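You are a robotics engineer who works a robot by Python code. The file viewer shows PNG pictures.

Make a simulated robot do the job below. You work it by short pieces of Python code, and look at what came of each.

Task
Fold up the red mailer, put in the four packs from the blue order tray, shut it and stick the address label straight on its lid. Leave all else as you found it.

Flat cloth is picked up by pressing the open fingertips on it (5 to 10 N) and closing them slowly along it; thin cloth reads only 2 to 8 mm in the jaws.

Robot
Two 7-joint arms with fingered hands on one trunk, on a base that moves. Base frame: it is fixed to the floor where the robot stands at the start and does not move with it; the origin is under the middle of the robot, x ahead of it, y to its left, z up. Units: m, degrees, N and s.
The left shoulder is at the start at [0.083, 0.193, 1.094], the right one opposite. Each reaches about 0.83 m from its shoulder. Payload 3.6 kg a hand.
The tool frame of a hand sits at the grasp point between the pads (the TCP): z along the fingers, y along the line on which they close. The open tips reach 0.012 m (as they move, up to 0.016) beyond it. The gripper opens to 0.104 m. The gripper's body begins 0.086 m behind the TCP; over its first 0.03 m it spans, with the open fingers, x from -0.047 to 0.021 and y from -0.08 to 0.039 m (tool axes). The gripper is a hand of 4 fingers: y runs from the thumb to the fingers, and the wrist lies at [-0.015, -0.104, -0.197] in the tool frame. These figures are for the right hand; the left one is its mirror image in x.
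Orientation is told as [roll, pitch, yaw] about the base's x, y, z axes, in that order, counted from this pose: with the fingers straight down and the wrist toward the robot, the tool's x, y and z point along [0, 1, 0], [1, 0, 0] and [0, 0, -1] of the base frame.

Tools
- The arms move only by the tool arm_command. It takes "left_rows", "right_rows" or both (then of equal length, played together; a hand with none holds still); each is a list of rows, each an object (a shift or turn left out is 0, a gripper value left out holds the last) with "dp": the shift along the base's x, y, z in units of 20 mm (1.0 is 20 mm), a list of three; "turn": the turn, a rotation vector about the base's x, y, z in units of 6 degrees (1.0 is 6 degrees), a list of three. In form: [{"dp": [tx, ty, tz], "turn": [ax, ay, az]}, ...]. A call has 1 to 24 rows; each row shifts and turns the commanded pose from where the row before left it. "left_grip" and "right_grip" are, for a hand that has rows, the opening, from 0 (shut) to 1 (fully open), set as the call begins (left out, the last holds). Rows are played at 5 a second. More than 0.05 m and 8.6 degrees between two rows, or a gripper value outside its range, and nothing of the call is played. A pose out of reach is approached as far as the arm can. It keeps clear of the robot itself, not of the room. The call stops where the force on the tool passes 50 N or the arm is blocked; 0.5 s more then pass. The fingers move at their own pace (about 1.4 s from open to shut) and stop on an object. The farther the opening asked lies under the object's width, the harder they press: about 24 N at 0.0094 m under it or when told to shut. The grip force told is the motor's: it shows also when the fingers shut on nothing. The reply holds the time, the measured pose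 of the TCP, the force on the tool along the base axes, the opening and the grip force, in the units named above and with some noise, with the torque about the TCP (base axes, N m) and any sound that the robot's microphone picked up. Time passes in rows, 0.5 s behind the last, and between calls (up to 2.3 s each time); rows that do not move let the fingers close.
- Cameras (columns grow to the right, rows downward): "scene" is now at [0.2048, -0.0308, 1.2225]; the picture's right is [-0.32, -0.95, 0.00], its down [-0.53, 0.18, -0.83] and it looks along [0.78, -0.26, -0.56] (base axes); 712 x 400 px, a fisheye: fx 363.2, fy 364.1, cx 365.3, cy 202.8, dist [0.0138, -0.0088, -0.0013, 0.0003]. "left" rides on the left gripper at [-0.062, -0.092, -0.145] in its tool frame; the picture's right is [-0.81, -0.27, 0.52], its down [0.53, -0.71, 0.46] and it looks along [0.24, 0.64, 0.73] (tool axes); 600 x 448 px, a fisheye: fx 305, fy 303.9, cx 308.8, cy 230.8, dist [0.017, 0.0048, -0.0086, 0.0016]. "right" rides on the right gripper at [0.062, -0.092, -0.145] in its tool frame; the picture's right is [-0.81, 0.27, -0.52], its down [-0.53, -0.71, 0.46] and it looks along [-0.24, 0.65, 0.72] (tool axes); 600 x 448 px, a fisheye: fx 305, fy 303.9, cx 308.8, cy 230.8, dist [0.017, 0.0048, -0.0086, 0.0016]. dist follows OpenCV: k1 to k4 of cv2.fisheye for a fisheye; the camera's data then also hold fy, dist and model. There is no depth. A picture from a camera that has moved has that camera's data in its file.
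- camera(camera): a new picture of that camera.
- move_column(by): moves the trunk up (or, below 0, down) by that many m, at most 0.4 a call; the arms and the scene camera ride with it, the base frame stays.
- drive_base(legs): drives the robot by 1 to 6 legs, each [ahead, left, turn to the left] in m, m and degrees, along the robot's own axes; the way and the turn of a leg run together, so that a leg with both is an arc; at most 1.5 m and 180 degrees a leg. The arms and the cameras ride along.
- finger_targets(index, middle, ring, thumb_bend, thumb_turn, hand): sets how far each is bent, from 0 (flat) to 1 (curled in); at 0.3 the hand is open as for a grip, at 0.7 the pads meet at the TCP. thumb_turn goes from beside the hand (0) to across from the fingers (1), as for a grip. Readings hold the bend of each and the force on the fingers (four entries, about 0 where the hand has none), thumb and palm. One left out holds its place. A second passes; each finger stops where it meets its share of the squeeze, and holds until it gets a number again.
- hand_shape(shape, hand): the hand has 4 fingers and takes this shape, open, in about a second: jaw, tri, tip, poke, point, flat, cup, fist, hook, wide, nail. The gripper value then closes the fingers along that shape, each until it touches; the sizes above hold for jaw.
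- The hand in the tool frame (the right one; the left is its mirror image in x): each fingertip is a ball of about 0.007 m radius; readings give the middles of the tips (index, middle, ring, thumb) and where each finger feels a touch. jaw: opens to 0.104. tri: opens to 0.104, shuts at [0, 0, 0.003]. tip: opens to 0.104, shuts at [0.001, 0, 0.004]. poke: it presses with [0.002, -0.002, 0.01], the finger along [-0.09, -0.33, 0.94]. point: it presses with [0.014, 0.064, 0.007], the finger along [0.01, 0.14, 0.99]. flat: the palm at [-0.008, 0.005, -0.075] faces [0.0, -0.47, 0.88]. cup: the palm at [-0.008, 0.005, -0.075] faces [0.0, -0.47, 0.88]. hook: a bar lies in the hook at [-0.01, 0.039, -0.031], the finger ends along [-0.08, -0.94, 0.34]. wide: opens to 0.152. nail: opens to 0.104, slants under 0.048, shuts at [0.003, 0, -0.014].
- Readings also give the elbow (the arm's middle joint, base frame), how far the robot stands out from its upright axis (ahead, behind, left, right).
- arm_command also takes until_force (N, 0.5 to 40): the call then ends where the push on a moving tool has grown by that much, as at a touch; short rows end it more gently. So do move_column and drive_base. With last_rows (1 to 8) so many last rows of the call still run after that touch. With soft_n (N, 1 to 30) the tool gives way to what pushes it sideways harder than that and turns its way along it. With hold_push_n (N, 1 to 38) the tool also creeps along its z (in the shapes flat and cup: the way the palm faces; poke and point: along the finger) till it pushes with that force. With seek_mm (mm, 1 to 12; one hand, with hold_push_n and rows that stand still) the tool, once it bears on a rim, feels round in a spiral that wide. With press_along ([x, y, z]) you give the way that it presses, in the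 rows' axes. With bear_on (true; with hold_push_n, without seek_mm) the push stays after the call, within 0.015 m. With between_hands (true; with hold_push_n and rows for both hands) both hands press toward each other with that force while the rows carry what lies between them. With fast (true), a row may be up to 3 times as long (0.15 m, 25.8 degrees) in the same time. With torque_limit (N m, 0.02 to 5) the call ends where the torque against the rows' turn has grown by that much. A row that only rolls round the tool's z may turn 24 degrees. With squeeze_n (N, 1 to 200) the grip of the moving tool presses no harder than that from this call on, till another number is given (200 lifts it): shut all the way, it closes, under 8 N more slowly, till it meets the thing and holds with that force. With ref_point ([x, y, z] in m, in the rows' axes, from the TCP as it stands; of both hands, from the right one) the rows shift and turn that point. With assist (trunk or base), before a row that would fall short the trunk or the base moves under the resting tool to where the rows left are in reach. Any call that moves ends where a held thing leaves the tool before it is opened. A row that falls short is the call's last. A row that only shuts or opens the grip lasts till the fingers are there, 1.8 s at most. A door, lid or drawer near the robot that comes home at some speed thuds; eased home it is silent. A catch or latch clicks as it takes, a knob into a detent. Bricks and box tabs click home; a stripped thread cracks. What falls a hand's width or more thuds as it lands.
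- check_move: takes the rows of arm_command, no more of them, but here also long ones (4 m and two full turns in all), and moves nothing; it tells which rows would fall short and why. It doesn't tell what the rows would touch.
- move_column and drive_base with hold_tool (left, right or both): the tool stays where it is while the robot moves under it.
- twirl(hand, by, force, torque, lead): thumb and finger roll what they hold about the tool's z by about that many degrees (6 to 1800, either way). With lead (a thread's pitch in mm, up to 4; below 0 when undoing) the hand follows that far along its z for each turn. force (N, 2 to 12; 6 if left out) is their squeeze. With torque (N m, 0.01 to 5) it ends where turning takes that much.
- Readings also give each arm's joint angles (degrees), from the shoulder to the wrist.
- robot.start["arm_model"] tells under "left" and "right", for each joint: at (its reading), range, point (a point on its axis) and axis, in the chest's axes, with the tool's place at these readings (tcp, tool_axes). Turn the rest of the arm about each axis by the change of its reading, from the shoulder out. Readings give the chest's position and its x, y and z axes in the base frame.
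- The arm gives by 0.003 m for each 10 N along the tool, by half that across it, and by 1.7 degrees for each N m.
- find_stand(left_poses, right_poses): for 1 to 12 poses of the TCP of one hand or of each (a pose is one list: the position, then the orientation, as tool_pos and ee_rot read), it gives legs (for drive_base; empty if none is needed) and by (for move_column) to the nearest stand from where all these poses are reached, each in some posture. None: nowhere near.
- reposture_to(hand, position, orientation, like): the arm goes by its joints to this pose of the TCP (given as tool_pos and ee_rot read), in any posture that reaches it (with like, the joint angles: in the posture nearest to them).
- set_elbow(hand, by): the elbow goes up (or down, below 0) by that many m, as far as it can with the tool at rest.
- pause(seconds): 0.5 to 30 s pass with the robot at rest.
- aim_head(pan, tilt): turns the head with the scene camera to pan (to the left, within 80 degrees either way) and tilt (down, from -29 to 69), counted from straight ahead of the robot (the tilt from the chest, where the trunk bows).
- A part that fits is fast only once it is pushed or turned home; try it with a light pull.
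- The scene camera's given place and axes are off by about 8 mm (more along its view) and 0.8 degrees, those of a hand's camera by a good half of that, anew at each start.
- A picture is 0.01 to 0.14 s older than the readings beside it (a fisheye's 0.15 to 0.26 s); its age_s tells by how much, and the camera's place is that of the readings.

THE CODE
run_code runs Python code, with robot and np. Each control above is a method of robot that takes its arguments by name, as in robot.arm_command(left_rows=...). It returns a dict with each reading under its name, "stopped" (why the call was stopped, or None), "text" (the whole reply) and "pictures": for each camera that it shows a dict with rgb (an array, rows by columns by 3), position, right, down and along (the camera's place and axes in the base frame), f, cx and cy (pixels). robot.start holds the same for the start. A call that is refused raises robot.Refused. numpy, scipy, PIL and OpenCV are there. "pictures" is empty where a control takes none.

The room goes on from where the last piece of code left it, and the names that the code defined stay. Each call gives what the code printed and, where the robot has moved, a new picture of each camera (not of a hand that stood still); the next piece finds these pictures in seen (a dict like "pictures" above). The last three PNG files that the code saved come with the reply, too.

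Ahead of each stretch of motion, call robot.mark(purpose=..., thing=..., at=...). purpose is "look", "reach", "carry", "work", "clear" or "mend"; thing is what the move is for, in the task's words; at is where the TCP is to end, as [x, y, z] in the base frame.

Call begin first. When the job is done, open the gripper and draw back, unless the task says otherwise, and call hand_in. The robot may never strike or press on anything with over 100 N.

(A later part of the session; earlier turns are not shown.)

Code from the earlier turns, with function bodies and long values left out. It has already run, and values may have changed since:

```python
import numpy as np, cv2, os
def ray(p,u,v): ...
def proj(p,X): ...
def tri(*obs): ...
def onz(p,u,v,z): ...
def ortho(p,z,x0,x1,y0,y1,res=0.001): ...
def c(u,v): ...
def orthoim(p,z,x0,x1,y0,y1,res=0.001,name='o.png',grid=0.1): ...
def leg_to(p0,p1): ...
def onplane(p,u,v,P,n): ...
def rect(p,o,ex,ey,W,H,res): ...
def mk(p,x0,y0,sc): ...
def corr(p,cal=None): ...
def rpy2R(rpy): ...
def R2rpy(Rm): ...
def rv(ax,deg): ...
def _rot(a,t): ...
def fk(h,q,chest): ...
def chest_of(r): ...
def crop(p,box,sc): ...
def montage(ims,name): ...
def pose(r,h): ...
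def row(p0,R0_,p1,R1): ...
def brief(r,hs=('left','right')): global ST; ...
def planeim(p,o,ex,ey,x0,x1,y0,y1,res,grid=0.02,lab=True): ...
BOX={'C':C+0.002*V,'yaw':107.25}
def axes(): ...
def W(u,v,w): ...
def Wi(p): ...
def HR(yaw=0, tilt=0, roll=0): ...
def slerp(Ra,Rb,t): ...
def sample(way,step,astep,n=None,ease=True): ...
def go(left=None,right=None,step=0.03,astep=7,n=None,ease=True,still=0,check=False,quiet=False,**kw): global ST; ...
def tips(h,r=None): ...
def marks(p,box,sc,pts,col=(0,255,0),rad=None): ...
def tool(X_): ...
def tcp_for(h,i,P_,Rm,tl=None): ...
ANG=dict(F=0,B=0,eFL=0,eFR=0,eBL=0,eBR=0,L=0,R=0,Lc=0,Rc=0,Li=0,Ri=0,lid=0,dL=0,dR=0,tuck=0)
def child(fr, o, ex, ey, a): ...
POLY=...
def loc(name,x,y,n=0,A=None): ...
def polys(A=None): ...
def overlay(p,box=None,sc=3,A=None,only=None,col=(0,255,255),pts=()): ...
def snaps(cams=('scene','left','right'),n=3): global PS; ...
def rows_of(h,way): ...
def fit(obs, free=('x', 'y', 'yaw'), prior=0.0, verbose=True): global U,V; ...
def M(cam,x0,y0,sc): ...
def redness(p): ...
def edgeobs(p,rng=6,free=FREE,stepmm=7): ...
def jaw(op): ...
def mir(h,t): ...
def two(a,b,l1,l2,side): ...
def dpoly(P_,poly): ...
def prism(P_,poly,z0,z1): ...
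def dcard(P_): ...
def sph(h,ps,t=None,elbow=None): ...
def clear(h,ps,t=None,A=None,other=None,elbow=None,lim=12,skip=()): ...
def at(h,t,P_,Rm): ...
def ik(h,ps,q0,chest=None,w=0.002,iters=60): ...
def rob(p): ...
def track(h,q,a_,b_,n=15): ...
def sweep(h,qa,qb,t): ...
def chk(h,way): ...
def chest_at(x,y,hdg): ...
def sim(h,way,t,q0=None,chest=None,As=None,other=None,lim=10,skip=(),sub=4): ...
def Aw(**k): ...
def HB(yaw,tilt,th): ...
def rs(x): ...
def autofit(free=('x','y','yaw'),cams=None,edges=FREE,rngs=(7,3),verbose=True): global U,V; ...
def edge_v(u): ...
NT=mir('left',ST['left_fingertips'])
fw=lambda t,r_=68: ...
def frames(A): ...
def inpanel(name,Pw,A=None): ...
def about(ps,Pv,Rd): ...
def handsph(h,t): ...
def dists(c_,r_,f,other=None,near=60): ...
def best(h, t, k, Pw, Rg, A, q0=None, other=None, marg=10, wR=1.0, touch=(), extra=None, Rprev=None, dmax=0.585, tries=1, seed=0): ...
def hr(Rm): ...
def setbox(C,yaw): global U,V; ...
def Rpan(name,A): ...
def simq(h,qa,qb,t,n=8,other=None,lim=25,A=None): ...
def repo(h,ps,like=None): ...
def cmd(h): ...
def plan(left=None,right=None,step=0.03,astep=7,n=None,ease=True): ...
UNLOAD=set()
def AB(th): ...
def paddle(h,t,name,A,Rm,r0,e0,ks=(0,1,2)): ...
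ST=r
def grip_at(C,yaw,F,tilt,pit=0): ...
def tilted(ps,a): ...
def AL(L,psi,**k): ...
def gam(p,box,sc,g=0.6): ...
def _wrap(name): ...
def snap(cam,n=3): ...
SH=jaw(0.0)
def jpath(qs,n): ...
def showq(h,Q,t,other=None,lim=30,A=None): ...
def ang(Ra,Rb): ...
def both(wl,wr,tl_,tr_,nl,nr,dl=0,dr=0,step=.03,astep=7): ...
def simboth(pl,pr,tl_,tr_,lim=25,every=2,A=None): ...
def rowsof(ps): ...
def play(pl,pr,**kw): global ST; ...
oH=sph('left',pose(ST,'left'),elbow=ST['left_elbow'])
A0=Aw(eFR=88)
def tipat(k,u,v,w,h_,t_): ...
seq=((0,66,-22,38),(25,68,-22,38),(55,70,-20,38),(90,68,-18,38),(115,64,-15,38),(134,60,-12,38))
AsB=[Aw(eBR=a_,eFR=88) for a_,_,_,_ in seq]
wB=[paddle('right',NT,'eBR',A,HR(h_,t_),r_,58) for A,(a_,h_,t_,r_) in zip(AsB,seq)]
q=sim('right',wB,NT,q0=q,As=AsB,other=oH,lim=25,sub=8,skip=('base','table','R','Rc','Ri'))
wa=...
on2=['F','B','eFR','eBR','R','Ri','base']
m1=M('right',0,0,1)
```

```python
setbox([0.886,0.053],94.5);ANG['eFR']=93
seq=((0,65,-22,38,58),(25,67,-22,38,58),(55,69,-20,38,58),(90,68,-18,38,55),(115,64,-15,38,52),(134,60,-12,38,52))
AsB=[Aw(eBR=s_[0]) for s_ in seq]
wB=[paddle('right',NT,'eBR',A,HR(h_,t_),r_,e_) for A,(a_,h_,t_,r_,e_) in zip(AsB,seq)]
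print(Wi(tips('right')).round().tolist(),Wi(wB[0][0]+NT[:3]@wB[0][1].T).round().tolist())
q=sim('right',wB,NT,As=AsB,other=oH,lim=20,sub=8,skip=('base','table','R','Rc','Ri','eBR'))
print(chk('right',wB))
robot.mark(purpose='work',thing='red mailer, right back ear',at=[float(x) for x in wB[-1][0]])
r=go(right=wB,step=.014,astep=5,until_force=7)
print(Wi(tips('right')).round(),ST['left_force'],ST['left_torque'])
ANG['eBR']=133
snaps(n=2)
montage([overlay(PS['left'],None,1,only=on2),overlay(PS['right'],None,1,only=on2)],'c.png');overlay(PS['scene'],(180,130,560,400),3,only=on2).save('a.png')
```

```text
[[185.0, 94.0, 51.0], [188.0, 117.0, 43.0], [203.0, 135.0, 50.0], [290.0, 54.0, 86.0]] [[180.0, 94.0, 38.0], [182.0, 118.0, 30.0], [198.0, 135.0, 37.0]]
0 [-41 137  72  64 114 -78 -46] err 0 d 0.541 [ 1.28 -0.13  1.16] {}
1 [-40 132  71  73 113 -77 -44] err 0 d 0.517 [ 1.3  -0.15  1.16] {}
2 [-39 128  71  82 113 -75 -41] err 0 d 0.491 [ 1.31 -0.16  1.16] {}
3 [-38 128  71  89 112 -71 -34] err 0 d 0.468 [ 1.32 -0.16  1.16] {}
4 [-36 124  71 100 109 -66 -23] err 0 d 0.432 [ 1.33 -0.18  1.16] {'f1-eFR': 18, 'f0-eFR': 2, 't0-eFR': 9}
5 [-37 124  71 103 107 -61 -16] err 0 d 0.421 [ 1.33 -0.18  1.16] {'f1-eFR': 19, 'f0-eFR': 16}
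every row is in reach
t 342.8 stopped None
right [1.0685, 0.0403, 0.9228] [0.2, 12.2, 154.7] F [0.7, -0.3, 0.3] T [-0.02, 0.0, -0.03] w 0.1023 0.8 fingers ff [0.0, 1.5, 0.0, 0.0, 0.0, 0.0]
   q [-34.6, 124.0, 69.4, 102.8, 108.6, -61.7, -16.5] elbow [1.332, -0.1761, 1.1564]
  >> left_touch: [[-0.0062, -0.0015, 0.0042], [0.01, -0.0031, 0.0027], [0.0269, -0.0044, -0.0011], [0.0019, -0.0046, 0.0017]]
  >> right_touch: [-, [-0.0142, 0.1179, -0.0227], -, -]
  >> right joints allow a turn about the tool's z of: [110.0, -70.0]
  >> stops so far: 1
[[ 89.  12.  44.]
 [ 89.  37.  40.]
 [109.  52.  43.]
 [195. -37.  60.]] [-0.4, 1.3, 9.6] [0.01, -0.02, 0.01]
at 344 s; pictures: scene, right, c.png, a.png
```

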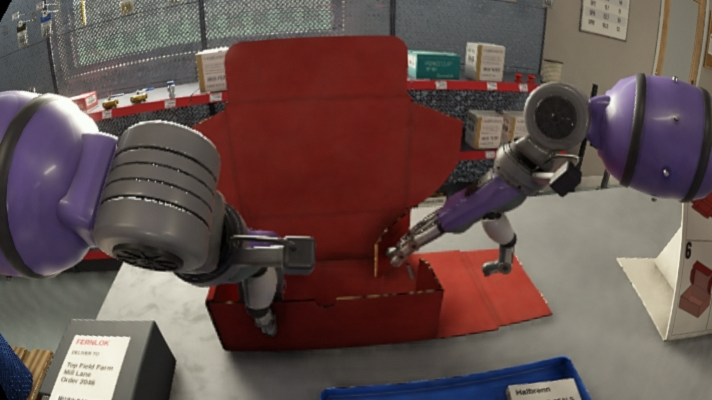

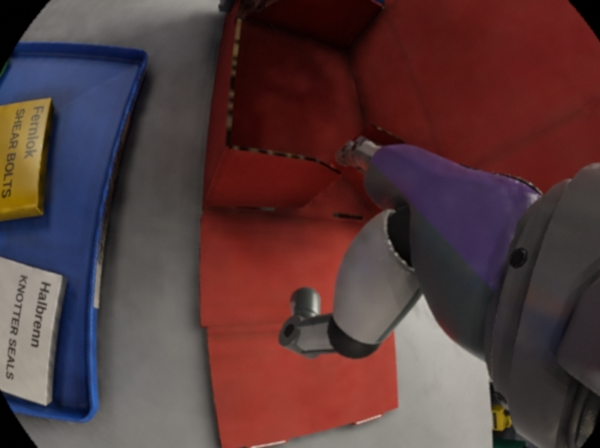

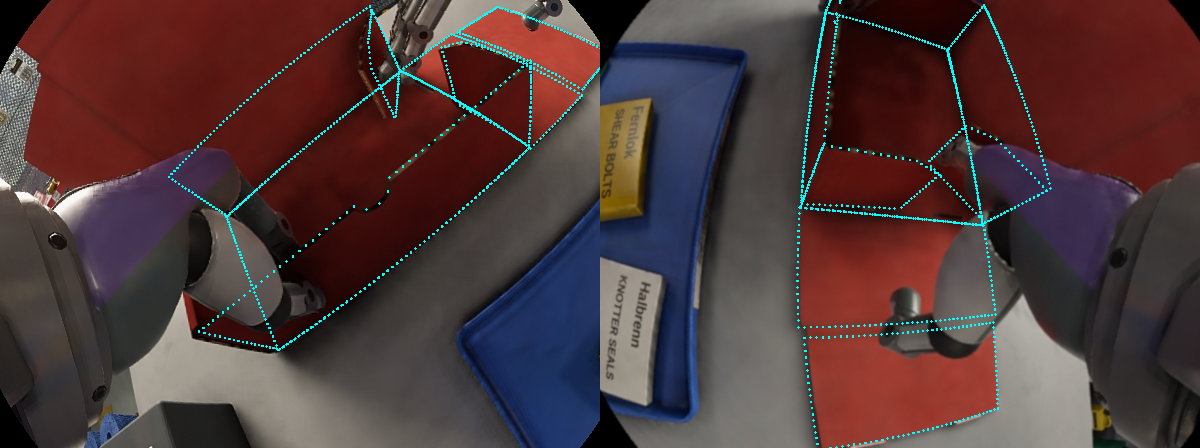

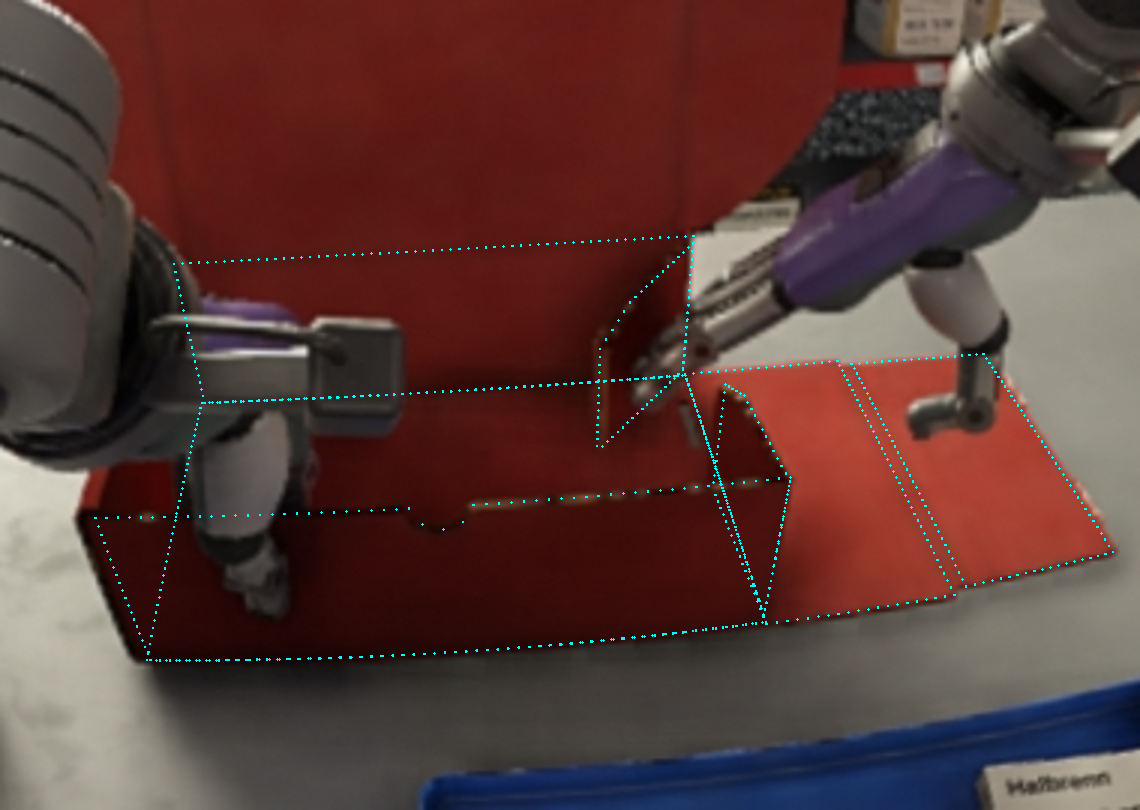

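```python
ANG['eBR']=92
B0=(BOX['C'].copy(),BOX['yaw'])
pL,RL=cmd('left');print('left cmd',Wi(pL).round(1),Wi(pose(ST,'left')[0]).round(1))
for dx in (0,-.02):
  setbox(B0[0]+[dx,0,0],B0[1])
  At=Aw(pit=14)
  hl=tilted((pose(ST,'left')[0]+[dx,0,0],pose(ST,'left')[1]),14)
  ql,e,el=ik('left',hl,ST['left_joint angles']);print('dx',dx,'left',ql.round(),round(e*1e3),el.round(2),clear('left',hl,SH,A=At,elbow=el,lim=40,skip=('F','base','L','Lc','Li','eFL')),clear('left',hl,SH,A=At,elbow=el,lim=40,skip=list(POLY)))
  for hd_,tl_,v_ in((85,14,-38),(70,13,-42),(58,12,-48)):
    ps=at('right',NT[3],W(281,v_,13),HR(hd_,tl_));ps0=at('right',NT[3],W(281+26*np.sin(np.radians(hd_)),v_-26*np.cos(np.radians(hd_)),13),HR(hd_,tl_))
    print(hd_);sim('right',[ps0,ps],NT,As=[At,At],lim=45,sub=8,skip=('base','R','Rc','eFR','eBR','F','B'))
setbox(*B0)
```

```text
left cmd [-63.5 -80.9  42.9] [-63.6 -80.5  48.7]
dx 0 left [ 149.   34. -104.  111.   92.  -74.   68.] 0 [ 0.55 -0.2   1.21] {} {}
85
0 [-54 110  79  82 144 -71 -85] err 0 d 0.490 [ 1.38 -0.23  1.09] {'t2-Ri': 26, 'f1-Ri': 22, 'f2-Ri': 29, 'palm-Ri': 35, 'f0-Ri': 20, 'th-Ri': 23, 't3-Ri': 14, 't1-Ri': 28, 't0-Ri': 19, 't2-table': 45, 'th-table': 6, 't3-table': 7, 't1-table': 42, 't0-table': 44, 'cam-card': 2, 'arm-card': -44, 'neck-card': 28, 'wrist-card': -13}
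1 [-54 111  79  86 143 -67 -82] err 0 d 0.479 [ 1.38 -0.22  1.09] {'t2-Ri': 44, 'f1-Ri': 29, 'f2-Ri': 41, 'palm-Ri': 36, 'f0-Ri': 35, 'th-Ri': 7, 't3-Ri': 6, 't0-Ri': 41, 't2-table': 45, 'th-table': 6, 't3-table': 7, 't1-table': 42, 't0-table': 44, 'cam-card': 27, 'arm-card': -25, 'wrist-card': 7}
70
0 [-50 102  76  95 137 -56 -70] err 0 d 0.450 [ 1.4  -0.27  1.09] {'t2-Ri': 25, 'f1-Ri': 22, 'f2-Ri': 30, 'palm-Ri': 34, 'f0-Ri': 21, 'th-Ri': 23, 't3-Ri': 15, 't1-Ri': 25, 't0-Ri': 20, 't2-table': 43, 'f1-table': 44, 'th-table': 6, 't3-table': 7, 't1-table': 40, 't0-table': 43, 'cam-card': 37, 'arm-card': -16, 'neck-card': 14, 'wrist-card': -28}
1 [-50 105  75  96 136 -53 -67] err 0 d 0.445 [ 1.39 -0.25  1.1 ] {'t2-Ri': 36, 'f1-Ri': 30, 'f2-Ri': 37, 'palm-Ri': 36, 'f0-Ri': 36, 'th-Ri': 8, 't3-Ri': 7, 't1-Ri': 44, 't0-Ri': 40, 't2-table': 43, 'f1-table': 44, 'th-table': 6, 't3-table': 7, 't1-table': 40, 't0-table': 43, 'arm-card': -10, 'neck-card': 40, 'wrist-card': -3}
58
0 [-46  97  72 104 127 -46 -53] err 0 d 0.414 [ 1.41 -0.29  1.09] {'t2-Ri': 24, 'f1-Ri': 21, 'f2-Ri': 30, 'palm-Ri': 32, 'f0-Ri': 21, 'th-Ri': 22, 't3-Ri': 16, 't1-Ri': 20, 't0-Ri': 17, 't2-table': 41, 'f1-table': 42, 'th-table': 6, 't3-table': 7, 't1-table': 38, 't0-table': 41, 'arm-card': 14, 'neck-card': 18, 'wrist-card': -10}
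1 [-46 100  71 104 126 -43 -50] err 0 d 0.415 [ 1.4  -0.27  1.1 ] {'t2-Ri': 29, 'f1-Ri': 29, 'f2-Ri': 33, 'palm-Ri': 36, 'f0-Ri': 34, 'th-Ri': 5, 't3-Ri': 9, 't1-Ri': 35, 't0-Ri': 34, 't2-table': 41, 'f1-table': 42, 'th-table': 6, 't3-table': 7, 't1-table': 38, 't0-table': 41, 'arm-card': 13, 'neck-card': 41, 'wrist-card': 7}
dx -0.02 left [ 150.   38. -104.  112.   92.  -74.   65.] 0 [ 0.54 -0.21  1.2 ] {} {}
85
0 [-54 111  79  85 143 -68 -82] err 0 d 0.482 [ 1.38 -0.22  1.09] {'t2-Ri': 26, 'f1-Ri': 22, 'f2-Ri': 29, 'palm-Ri': 35, 'f0-Ri': 20, 'th-Ri': 23, 't3-Ri': 14, 't1-Ri': 28, 't0-Ri': 19, 't2-table': 45, 'th-table': 6, 't3-table': 7, 't1-table': 42, 't0-table': 44, 'cam-card': 21, 'arm-card': -29, 'neck-card': 45, 'wrist-card': 2}
1 [-54 112  79  88 142 -64 -79] err 0 d 0.472 [ 1.37 -0.22  1.09] {'t2-Ri': 44, 'f1-Ri': 29, 'f2-Ri': 41, 'palm-Ri': 36, 'f0-Ri': 35, 'th-Ri': 7, 't3-Ri': 6, 't0-Ri': 41, 't2-table': 45, 'th-table': 6, 't3-table': 7, 't1-table': 42, 't0-table': 44, 'arm-card': -13, 'wrist-card': 24}
70
0 [-51 103  76  97 136 -53 -67] err 0 d 0.441 [ 1.4  -0.26  1.09] {'t2-Ri': 25, 'f1-Ri': 22, 'f2-Ri': 30, 'palm-Ri': 34, 'f0-Ri': 21, 'th-Ri': 23, 't3-Ri': 15, 't1-Ri': 25, 't0-Ri': 20, 't2-table': 43, 'f1-table': 44, 'th-table': 6, 't3-table': 7, 't1-table': 40, 't0-table': 43, 'arm-card': -8, 'neck-card': 34, 'wrist-card': -8}
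1 [-51 106  76  98 135 -50 -64] err 0 d 0.438 [ 1.39 -0.24  1.1 ] {'t2-Ri': 36, 'f1-Ri': 30, 'f2-Ri': 37, 'palm-Ri': 36, 'f0-Ri': 36, 'th-Ri': 8, 't3-Ri': 7, 't1-Ri': 44, 't0-Ri': 40, 't2-table': 43, 'f1-table': 44, 'th-table': 6, 't3-table': 7, 't1-table': 40, 't0-table': 43, 'arm-card': 2, 'wrist-card': 17}
58
0 [-46  98  72 107 125 -44 -49] err 0 d 0.405 [ 1.41 -0.29  1.1 ] {'t2-Ri': 24, 'f1-Ri': 21, 'f2-Ri': 30, 'palm-Ri': 32, 'f0-Ri': 21, 'th-Ri': 22, 't3-Ri': 16, 't1-Ri': 20, 't0-Ri': 17, 't2-table': 41, 'f1-table': 42, 'th-table': 6, 't3-table': 7, 't1-table': 38, 't0-table': 41, 'arm-card': 20, 'neck-card': 38, 'wrist-card': 7}
1 [-46 102  71 106 123 -41 -46] err 0 d 0.407 [ 1.4  -0.27  1.1 ] {'t2-Ri': 29, 'f1-Ri': 29, 'f2-Ri': 33, 'palm-Ri': 36, 'f0-Ri': 34, 'th-Ri': 5, 't3-Ri': 9, 't1-Ri': 35, 't0-Ri': 34, 't2-table': 41, 'f1-table': 42, 'th-table': 6, 't3-table': 7, 't1-table': 38, 't0-table': 41, 'arm-card': 22, 'wrist-card': 26}
at 344 s; pictures: none, as the robot has not moved
```

```python
dx=np.array([-.015,0,0])
ret=[tipat(0,99,15,72,60,-12),tipat(0,116,14,100,60,-10),tipat(0,150,-5,112,59,-4)]
pL,RL=pose(ST,'left')
setbox(B0[0]+dx,B0[1]);At=Aw(pit=14)
wait=at('right',NT[3],W(284,-100,42),HR(58,12))
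wl=[tilted((pL+dx*s,RL),14*s) for s in(.25,.5,.75,1)]
setbox(*B0)
sim('right',ret,NT,As=[Aw(eBR=118),Aw(eBR=95),ANG],other=oH,lim=25,skip=('base','R','Rc'))
setbox(B0[0]+dx,B0[1])
sim('right',[wait],NT,As=[At],lim=45,sub=8)
UNLOAD.add('left')
pl,pr=both(wl,ret+[wait],SH,NT,8,14,dl=7,step=.022,astep=6);pl[0]=cmd('left');UNLOAD.clear()
print(len(pl),max(np.linalg.norm(a[0]-b[0]) for a,b in zip(pr,pr[1:])),robot.check_move(left_rows=rowsof(pl),right_rows=rowsof(pr))['text'].split('\n')[0])
print([Wi(p_[0]+p_[1]@NT[0]).round().tolist() for p_ in pr])
```

```text
0 [-32 124  71 101 111 -65 -18] err 0 d 0.427 [ 1.33 -0.18  1.16] {'t2-B': 20, 'f2-B': 23, 't2-lid': 23, 'f2-lid': 24, 'f0-eFR': 23, 't0-eFR': 22, 't2-eBR': 2, 'f1-eBR': 1, 'f2-eBR': 7, 'f0-eBR': 11, 't1-eBR': -7, 't0-eBR': 3, 't2-dR': 23, 'f2-dR': 23}
1 [-30 121  72 100 113 -68 -21] err 0 d 0.431 [ 1.35 -0.19  1.17] {'t2-eBR': 20, 'f1-eBR': 19, 't1-eBR': 10, 't0-eBR': 21, 't2-dR': 21, 'f2-dR': 24}
2 [-30 110  73 105 115 -66 -25] err 0 d 0.413 [ 1.38 -0.24  1.14] {}
0 [-39  92  71 117 119 -47 -40] err 0 d 0.364 [ 1.42 -0.32  1.09] {'t2-R': 43, 'f1-R': 40, 'f0-R': 40, 't1-R': 37, 't0-R': 34, 't2-Rc': 43, 'f1-Rc': 41, 'f0-Rc': 42, 't1-Rc': 42, 't0-Rc': 40, 't2-Ri': 44, 'f1-Ri': 43, 'th-Ri': 27, 't3-Ri': 21, 't0-Ri': 44, 'th-table': 35, 't3-table': 36, 'th-tray': 33, 't3-tray': 43, 'wrist-card': 45}
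16 0.013281147134907275 every row is in reach
[[105.0, 11.0, 44.0], [107.0, 11.0, 50.0], [111.0, 13.0, 63.0], [116.0, 14.0, 76.0], [124.0, 13.0, 88.0], [131.0, 13.0, 100.0], [143.0, 6.0, 104.0], [155.0, -1.0, 109.0], [165.0, -8.0, 111.0], [168.0, -15.0, 104.0], [171.0, -22.0, 98.0], [175.0, -30.0, 91.0], [178.0, -37.0, 85.0], [182.0, -45.0, 78.0], [184.0, -49.0, 75.0], [184.0, -49.0, 75.0]]
at 344 s; pictures: scene
```

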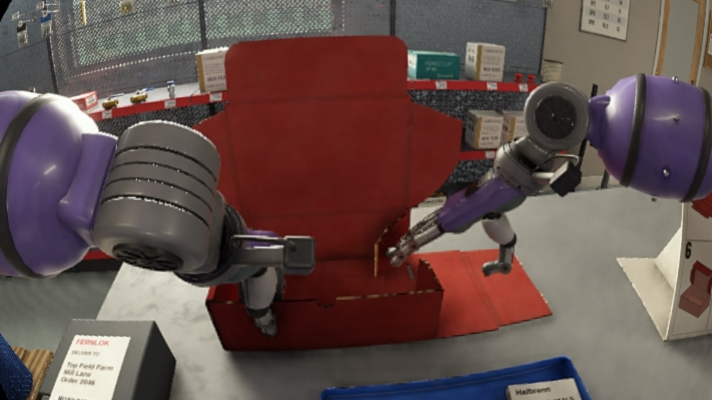

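```python
c_=cmd('left');pl=[c_]*8+pl[8:]
robot.mark(purpose='reach',thing='red mailer, right side panel',at=[float(x) for x in wait[0]])
r=play(pl,pr)
ANG['pit']=14
snaps(n=2)
montage([overlay(PS['left'],None,1,only=on2),overlay(PS['right'],None,1,only=on2)],'c.png');overlay(PS['scene'],(180,130,580,400),3,only=on2).save('a.png')
gam(PS['right'],(120,40,440,400),3,.7).save('b.png')
```

```text
t 347.0 stopped None
left [0.8124, -0.0159, 0.9693] [-1.9, 16.6, 86.5] F [1.0, 0.0, 0.0] T [-0.02, 0.02, -0.02] w 0.0001 24.2 jaw ff [14.6, 4.2, 3.1, 0.0, 21.8, 0.0]
   q [148.0, 37.0, -101.9, 111.3, 91.8, -75.5, 65.7] elbow [0.5364, -0.2031, 1.1956]
right [1.1407, -0.0117, 0.915] [0.0, -12.0, 152.2] F [-0.9, 0.3, 0.0] T [0.0, 0.01, 0.0] w 0.1023 0.0 fingers ff [0.0, 0.0, 0.0, 0.1, 0.0, 0.0]
   q [-35.3, 91.6, 67.4, 117.5, 118.3, -46.7, -38.8] elbow [1.4137, -0.3188, 1.0944]
  >> left_touch: [[-0.0058, -0.0012, 0.0034], [0.0099, -0.0033, 0.0033], [0.0276, -0.0039, 0.0002], [0.0001, -0.0053, 0.0024]]
  >> left joints allow a turn about the tool's z of: [140.0, -130.0]
  >> right joints allow a turn about the tool's z of: [170.0, -160.0]
  >> stops so far: 1
at 347 s; pictures: scene, right, left, c.png, a.png, b.png
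```

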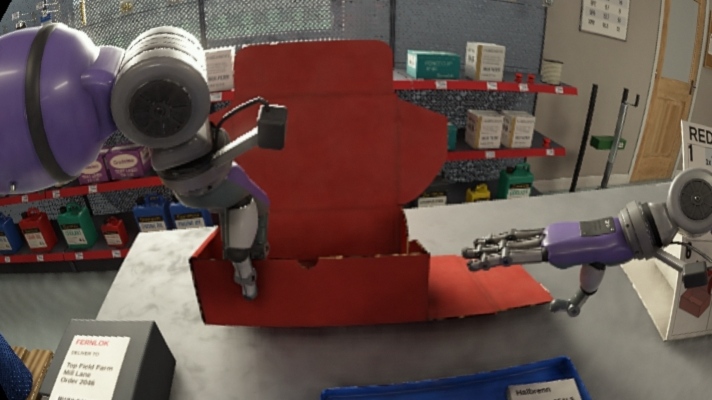

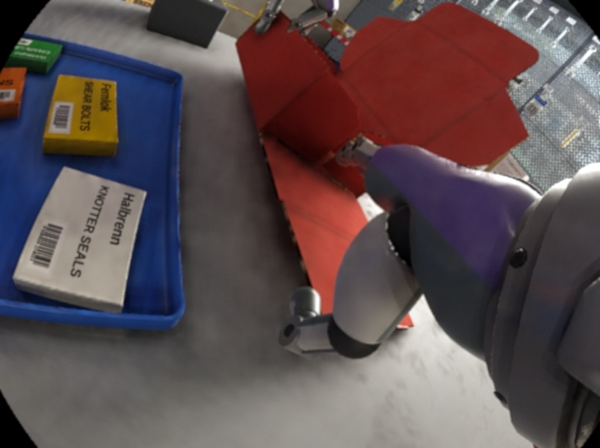

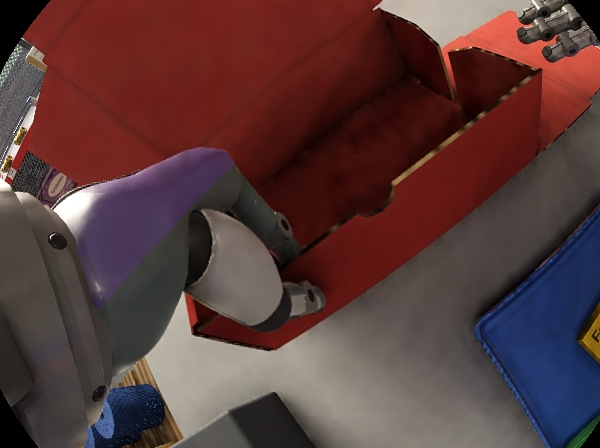

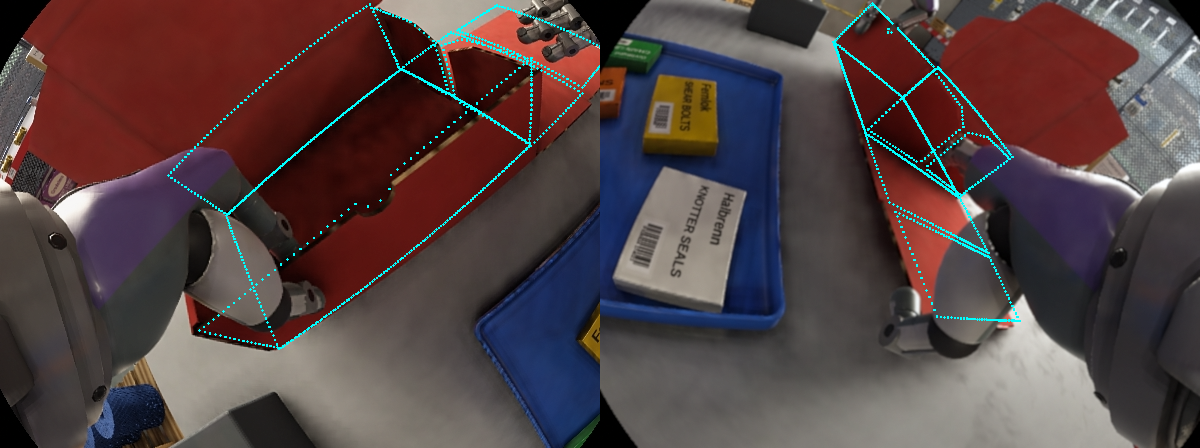

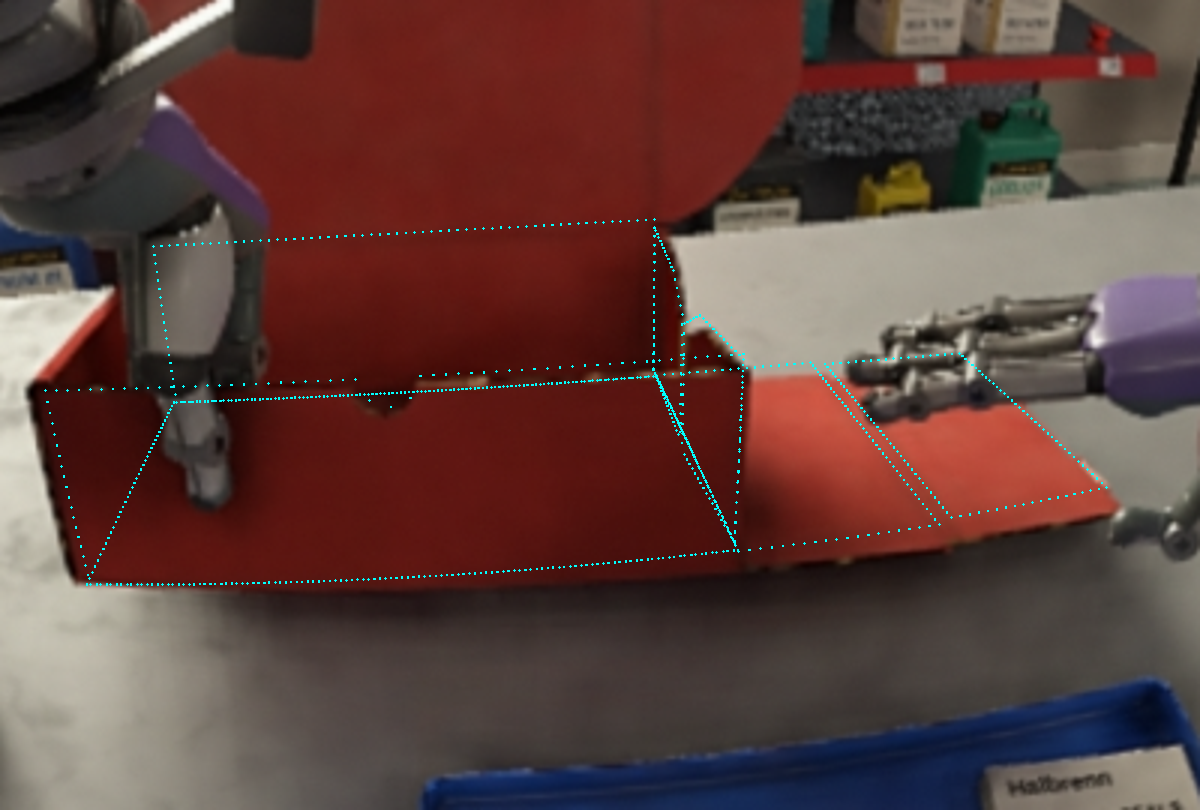

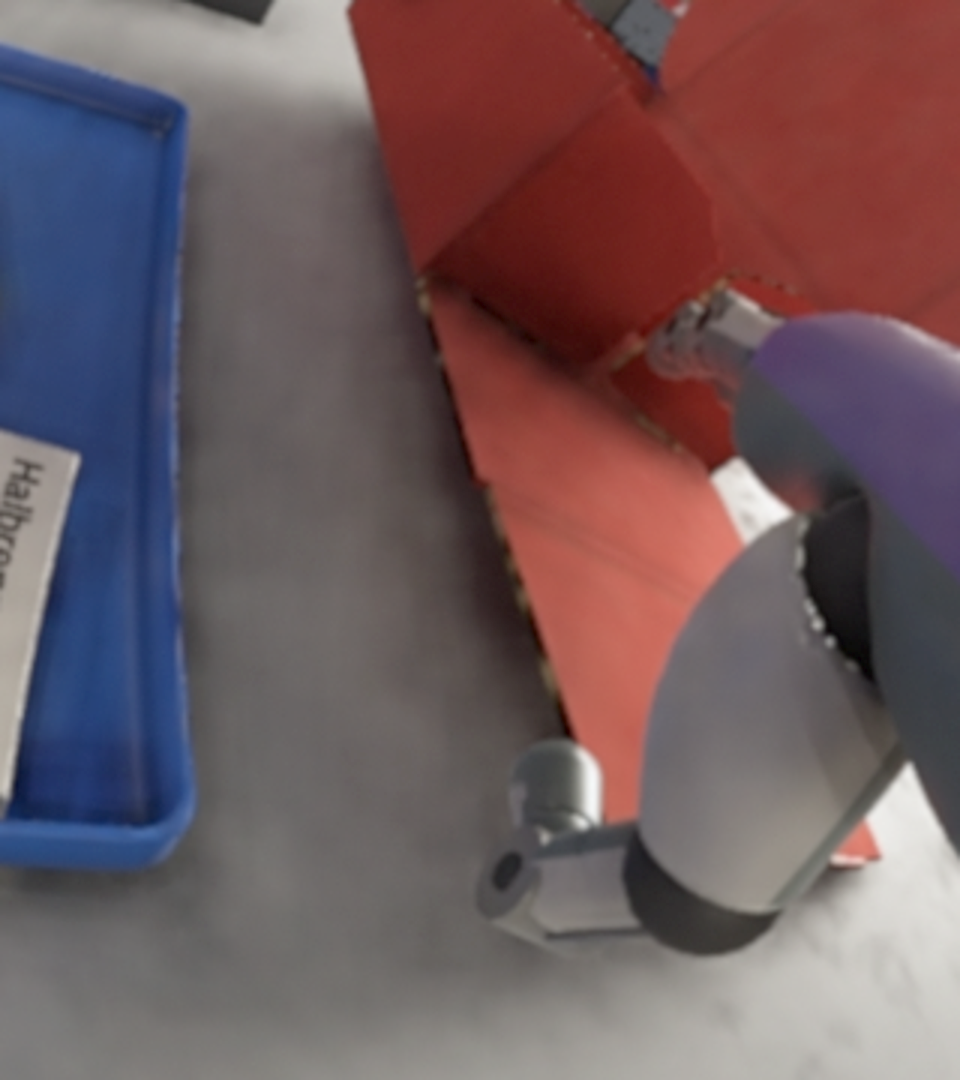

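```python
ms=M('scene',180,130,3);mr=M('right',120,40,3);ml=M('left',0,0,1)
obs=[(ms(1120,510),'Ri',-76,77.5),(ms(740,570),'F',122,0),(ms(750,368),'F',122,81),(ms(353,393),'F',-11,81),(ms(417,388),'F',11,81),
(mr(420,275),'F',122,0),(mr(626,88),'F',122,81),(mr(480,483),'R',-82.5,83),(mr(880,858),'Ri',76,77.5),(mr(575,738),'Ri',(-79,0),(-76,77.5)),
(ml(541,70),'F',122,81),(ml(537,152),'F',122,0),(ml(357,212),'F',-11,81),(ml(393,183),'F',11,81)]
fit(obs,free=('x','y','yaw','pit'))
print(Wi(tips('right')).round(),loc('Ri',-76,77.5).round(),loc('Ri',-45,77.5).round())
montage([overlay(PS['scene'],(380,200,620,360),3,only=on2,pts=tips('right')),overlay(PS['right'],(200,100,440,360),2,only=on2,pts=tips('right'))],'a.png')
```

```text
{'C': array([0.8721, 0.0505, 0.8822]), 'yaw': np.float64(93.08029904841727)} {'pit': np.float64(13.3)} res [-2.  -1.2 -2.  -1.7 -1.4  0.4  0.2 -1.2  0.7 -0.4 -1.9 -0.5 -1.3 -3.1 -2.  -0.1  1.8 -1.8 -1.4 -1.7 -3.4 -4.2  1.3  2.3 -1.2  2.6 -0.6]
[[182. -41.  76.]
 [184. -16.  77.]
 [203.  -1.  76.]
 [284. -90.  43.]] [291. -72.  36.] [291. -42.  29.]
at 347 s; pictures: a.png
```

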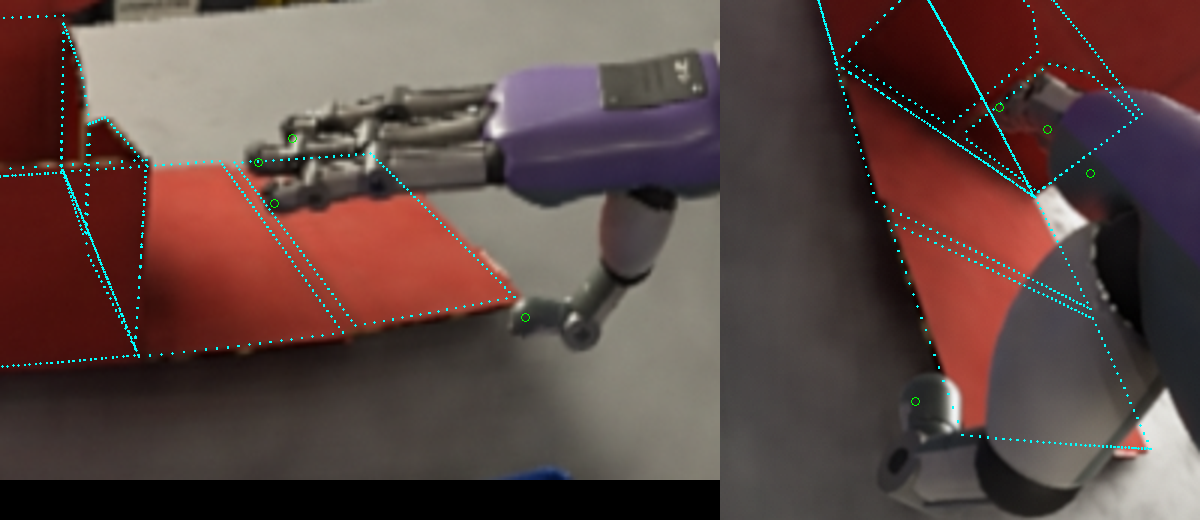

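```python
Rm=HR(59,13)
way=[at('right',NT[3],W(283,-96,22),Rm),at('right',NT[3],W(282,-84,13.5),Rm),at('right',NT[3],W(281,-48,13.5),Rm)]
sim('right',way,NT,lim=20,skip=('base','R','Rc'))
print(chk('right',way))
robot.mark(purpose='reach',thing='red mailer, right side panel',at=[float(x) for x in way[-1][0]])
r=go(right=way,step=.013,until_force=4)
print(Wi(tips('right')).round())
snaps(('scene','right'),n=2)
montage([overlay(PS['scene'],(380,200,620,360),3,only=on2,pts=tips('right')),overlay(PS['right'],(200,100,440,360),2,only=on2,pts=tips('right'))],'a.png')
```

```text
0 [-38  90  65 119 118 -43 -42] err 0 d 0.357 [ 1.42 -0.32  1.09] {'t3-Ri': 19, 'th-table': 15, 't3-table': 16}
1 [-39  93  64 116 120 -41 -44] err 0 d 0.368 [ 1.41 -0.31  1.09] {'th-Ri': 19, 't3-Ri': 16, 'th-table': 6, 't3-table': 8}
2 [-40 100  64 108 125 -40 -48] err 0 d 0.399 [ 1.4  -0.28  1.1 ] {'th-Ri': 6, 't3-Ri': 7, 'th-table': 6, 't3-table': 8}
every row is in reach
t 350.4 stopped None
right [1.1345, 0.029, 0.8844] [0.0, -13.2, 152.2] F [-0.2, -0.4, 0.7] T [0.02, -0.01, -0.01] w 0.1023 0.0 fingers ff [0.1, 0.0, 0.0, 0.0, 0.1, 0.0]
   q [-39.0, 99.8, 63.2, 108.2, 125.5, -39.6, -48.2] elbow [1.4016, -0.2788, 1.1041]
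  >> left_touch: [[-0.0057, -0.0013, 0.004], [0.0095, -0.003, 0.0031], [0.0262, -0.0039, 0.0002], [-0.0001, -0.0058, 0.0018]]
  >> right joints allow a turn about the tool's z of: [20.0, -160.0]
  >> stops so far: 1
[[179.  -1.  47.]
 [182.  24.  46.]
 [200.  39.  48.]
 [280. -50.  12.]]
at 350 s; pictures: scene, right, a.png
```

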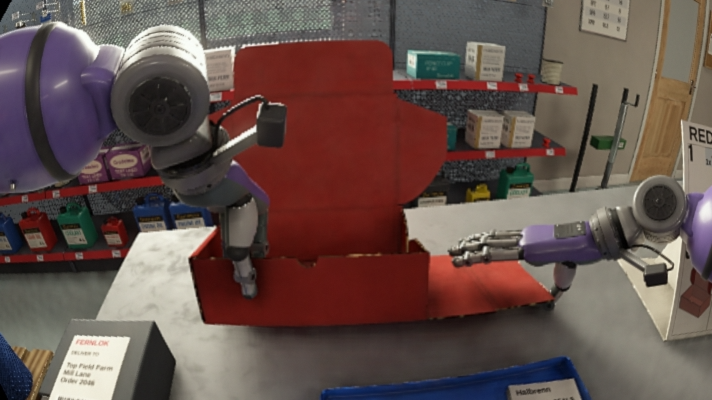

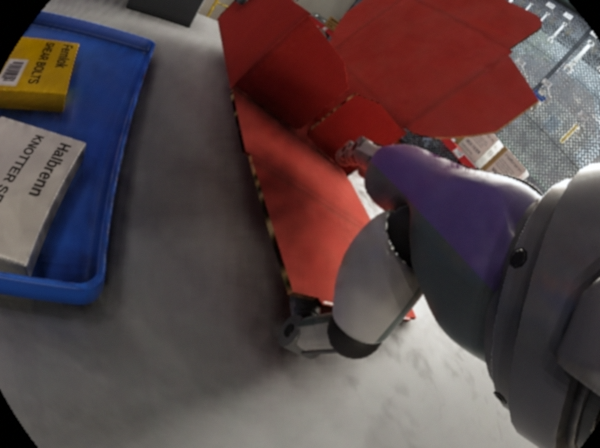

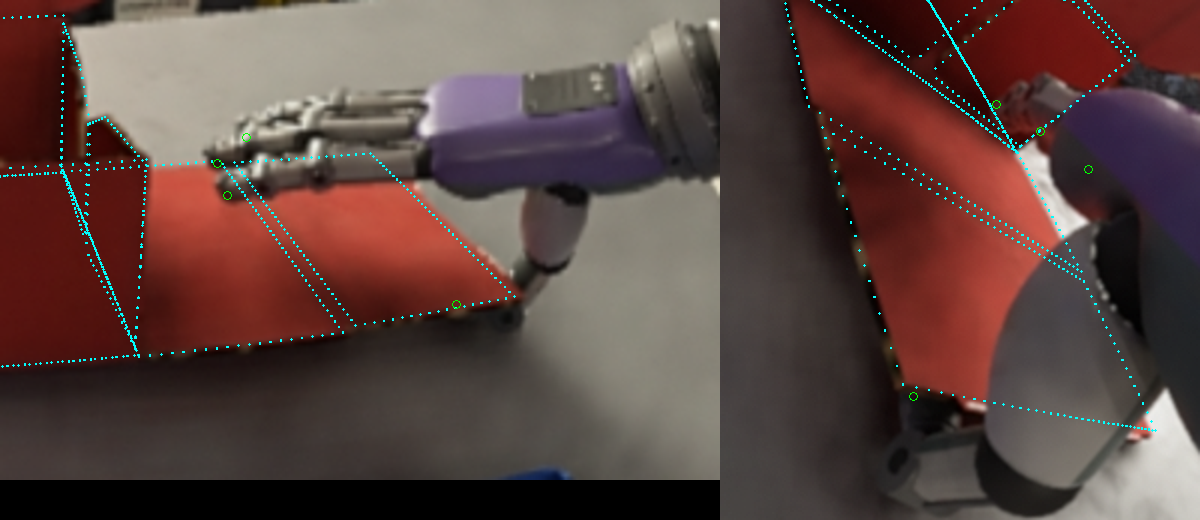

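```python
def AR(R_,psi,**k):return Aw(R=R_,Rc=psi*.58,Ri=psi*.42,**k)
pL,RL=pose(ST,'left')
wl=[tilted((pL,RL),-13.6*s) for s in(.25,.5,.75,1)];print(wl[-1][0].round(4),hr(wl[-1][1]))
wl[-1]=(np.r_[wl[-1][0][:2],0.9318],wl[-1][1])
A=AR(9,5,pit=0)
ps=at('right',NT[3],W(*loc('Ri',-49,67,-10,A)),HR(59,14));print(loc('Ri',-49,67,-10,A).round())
robot.mark(purpose='work',thing='red mailer, right side wall',at=[float(x) for x in ps[0]])
r=go(left=wl,right=[ps],step=.012,astep=3)
r=robot.arm_command(left_rows=[{'dp':[0,0,0]}]*4,hold_push_n=14,bear_on=True);brief(r)
ANG.update(A)
snaps(n=2)
montage([overlay(PS['scene'],(380,200,620,360),3,only=on2,pts=tips('right')),overlay(PS['right'],(200,100,440,360),2,only=on2,pts=tips('right'))],'a.png')
overlay(PS['left'],None,2,only=on2).save('c.png')
```

```text
[ 0.8133 -0.0327  0.9324] [-6 -3  0]
[280. -49.  21.]
t 352.1 stopped None
left [0.8129, -0.0327, 0.9318] [-0.8, 3.1, 87.0] F [0.3, 1.2, 1.3] T [0.04, -0.03, -0.02] w 0.0001 24.0 jaw ff [15.5, 3.9, 3.7, 0.0, 22.4, 0.0]
   q [147.3, 40.8, -107.1, 128.7, 69.3, -71.1, 84.3] elbow [0.521, -0.2115, 1.1867]
right [1.1344, 0.0314, 0.8944] [-0.2, -13.9, 152.2] F [-0.3, -0.3, 0.0] T [0.04, 0.01, 0.01] w 0.1024 0.4 fingers ff [0.0, 0.0, 0.0, 0.0, 0.5, 0.0]
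   q [-38.1, 99.4, 63.6, 108.6, 125.7, -40.1, -47.8] elbow [1.405, -0.2805, 1.1]
  >> left_touch: [[-0.0063, -0.0016, 0.004], [0.0112, -0.0034, 0.0033], [0.0262, -0.0047, -0.0001], [0.0007, -0.0046, 0.0017]]
  >> right_touch: [-, -, -, [0.003, -0.0178, -0.0217]]
  >> left joints allow a turn about the tool's z of: [230.0, -140.0]
  >> right joints allow a turn about the tool's z of: [20.0, -160.0]
  >> stops so far: 1
t 353.2 stopped None
left [0.815, -0.0328, 0.9301] [-0.8, 2.9, 86.9] F [-0.2, -2.3, 15.7] T [-0.03, 0.08, -0.02] w 0.0001 24.4 jaw ff [16.3, 3.4, 4.3, 0.0, 25.9, 0.0]
   q [146.8, 40.8, -107.1, 128.7, 68.6, -71.0, 84.5] elbow [0.5188, -0.2126, 1.185]
right [1.1341, 0.0296, 0.8937] [-0.2, -13.9, 152.2] F [-0.3, -0.5, 0.2] T [0.0, -0.02, 0.0] w 0.1024 0.4 fingers ff [0.0, 0.0, 0.0, 0.0, 0.5, 0.1]
   q [-38.1, 99.4, 63.6, 108.6, 125.7, -40.1, -47.8] elbow [1.405, -0.2805, 1.1]
  >> left_touch: [[-0.0056, -0.0009, 0.0038], [0.0101, -0.003, 0.0033], [0.0271, -0.0052, 0.0004], [0.0002, -0.0056, 0.0021]]
  >> right_touch: [-, -, -, [0.0027, -0.0181, -0.0215]]
  >> left joints allow a turn about the tool's z of: [230.0, -130.0]
  >> stops so far: 1
at 353 s; pictures: scene, right, left, a.png, c.png
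```

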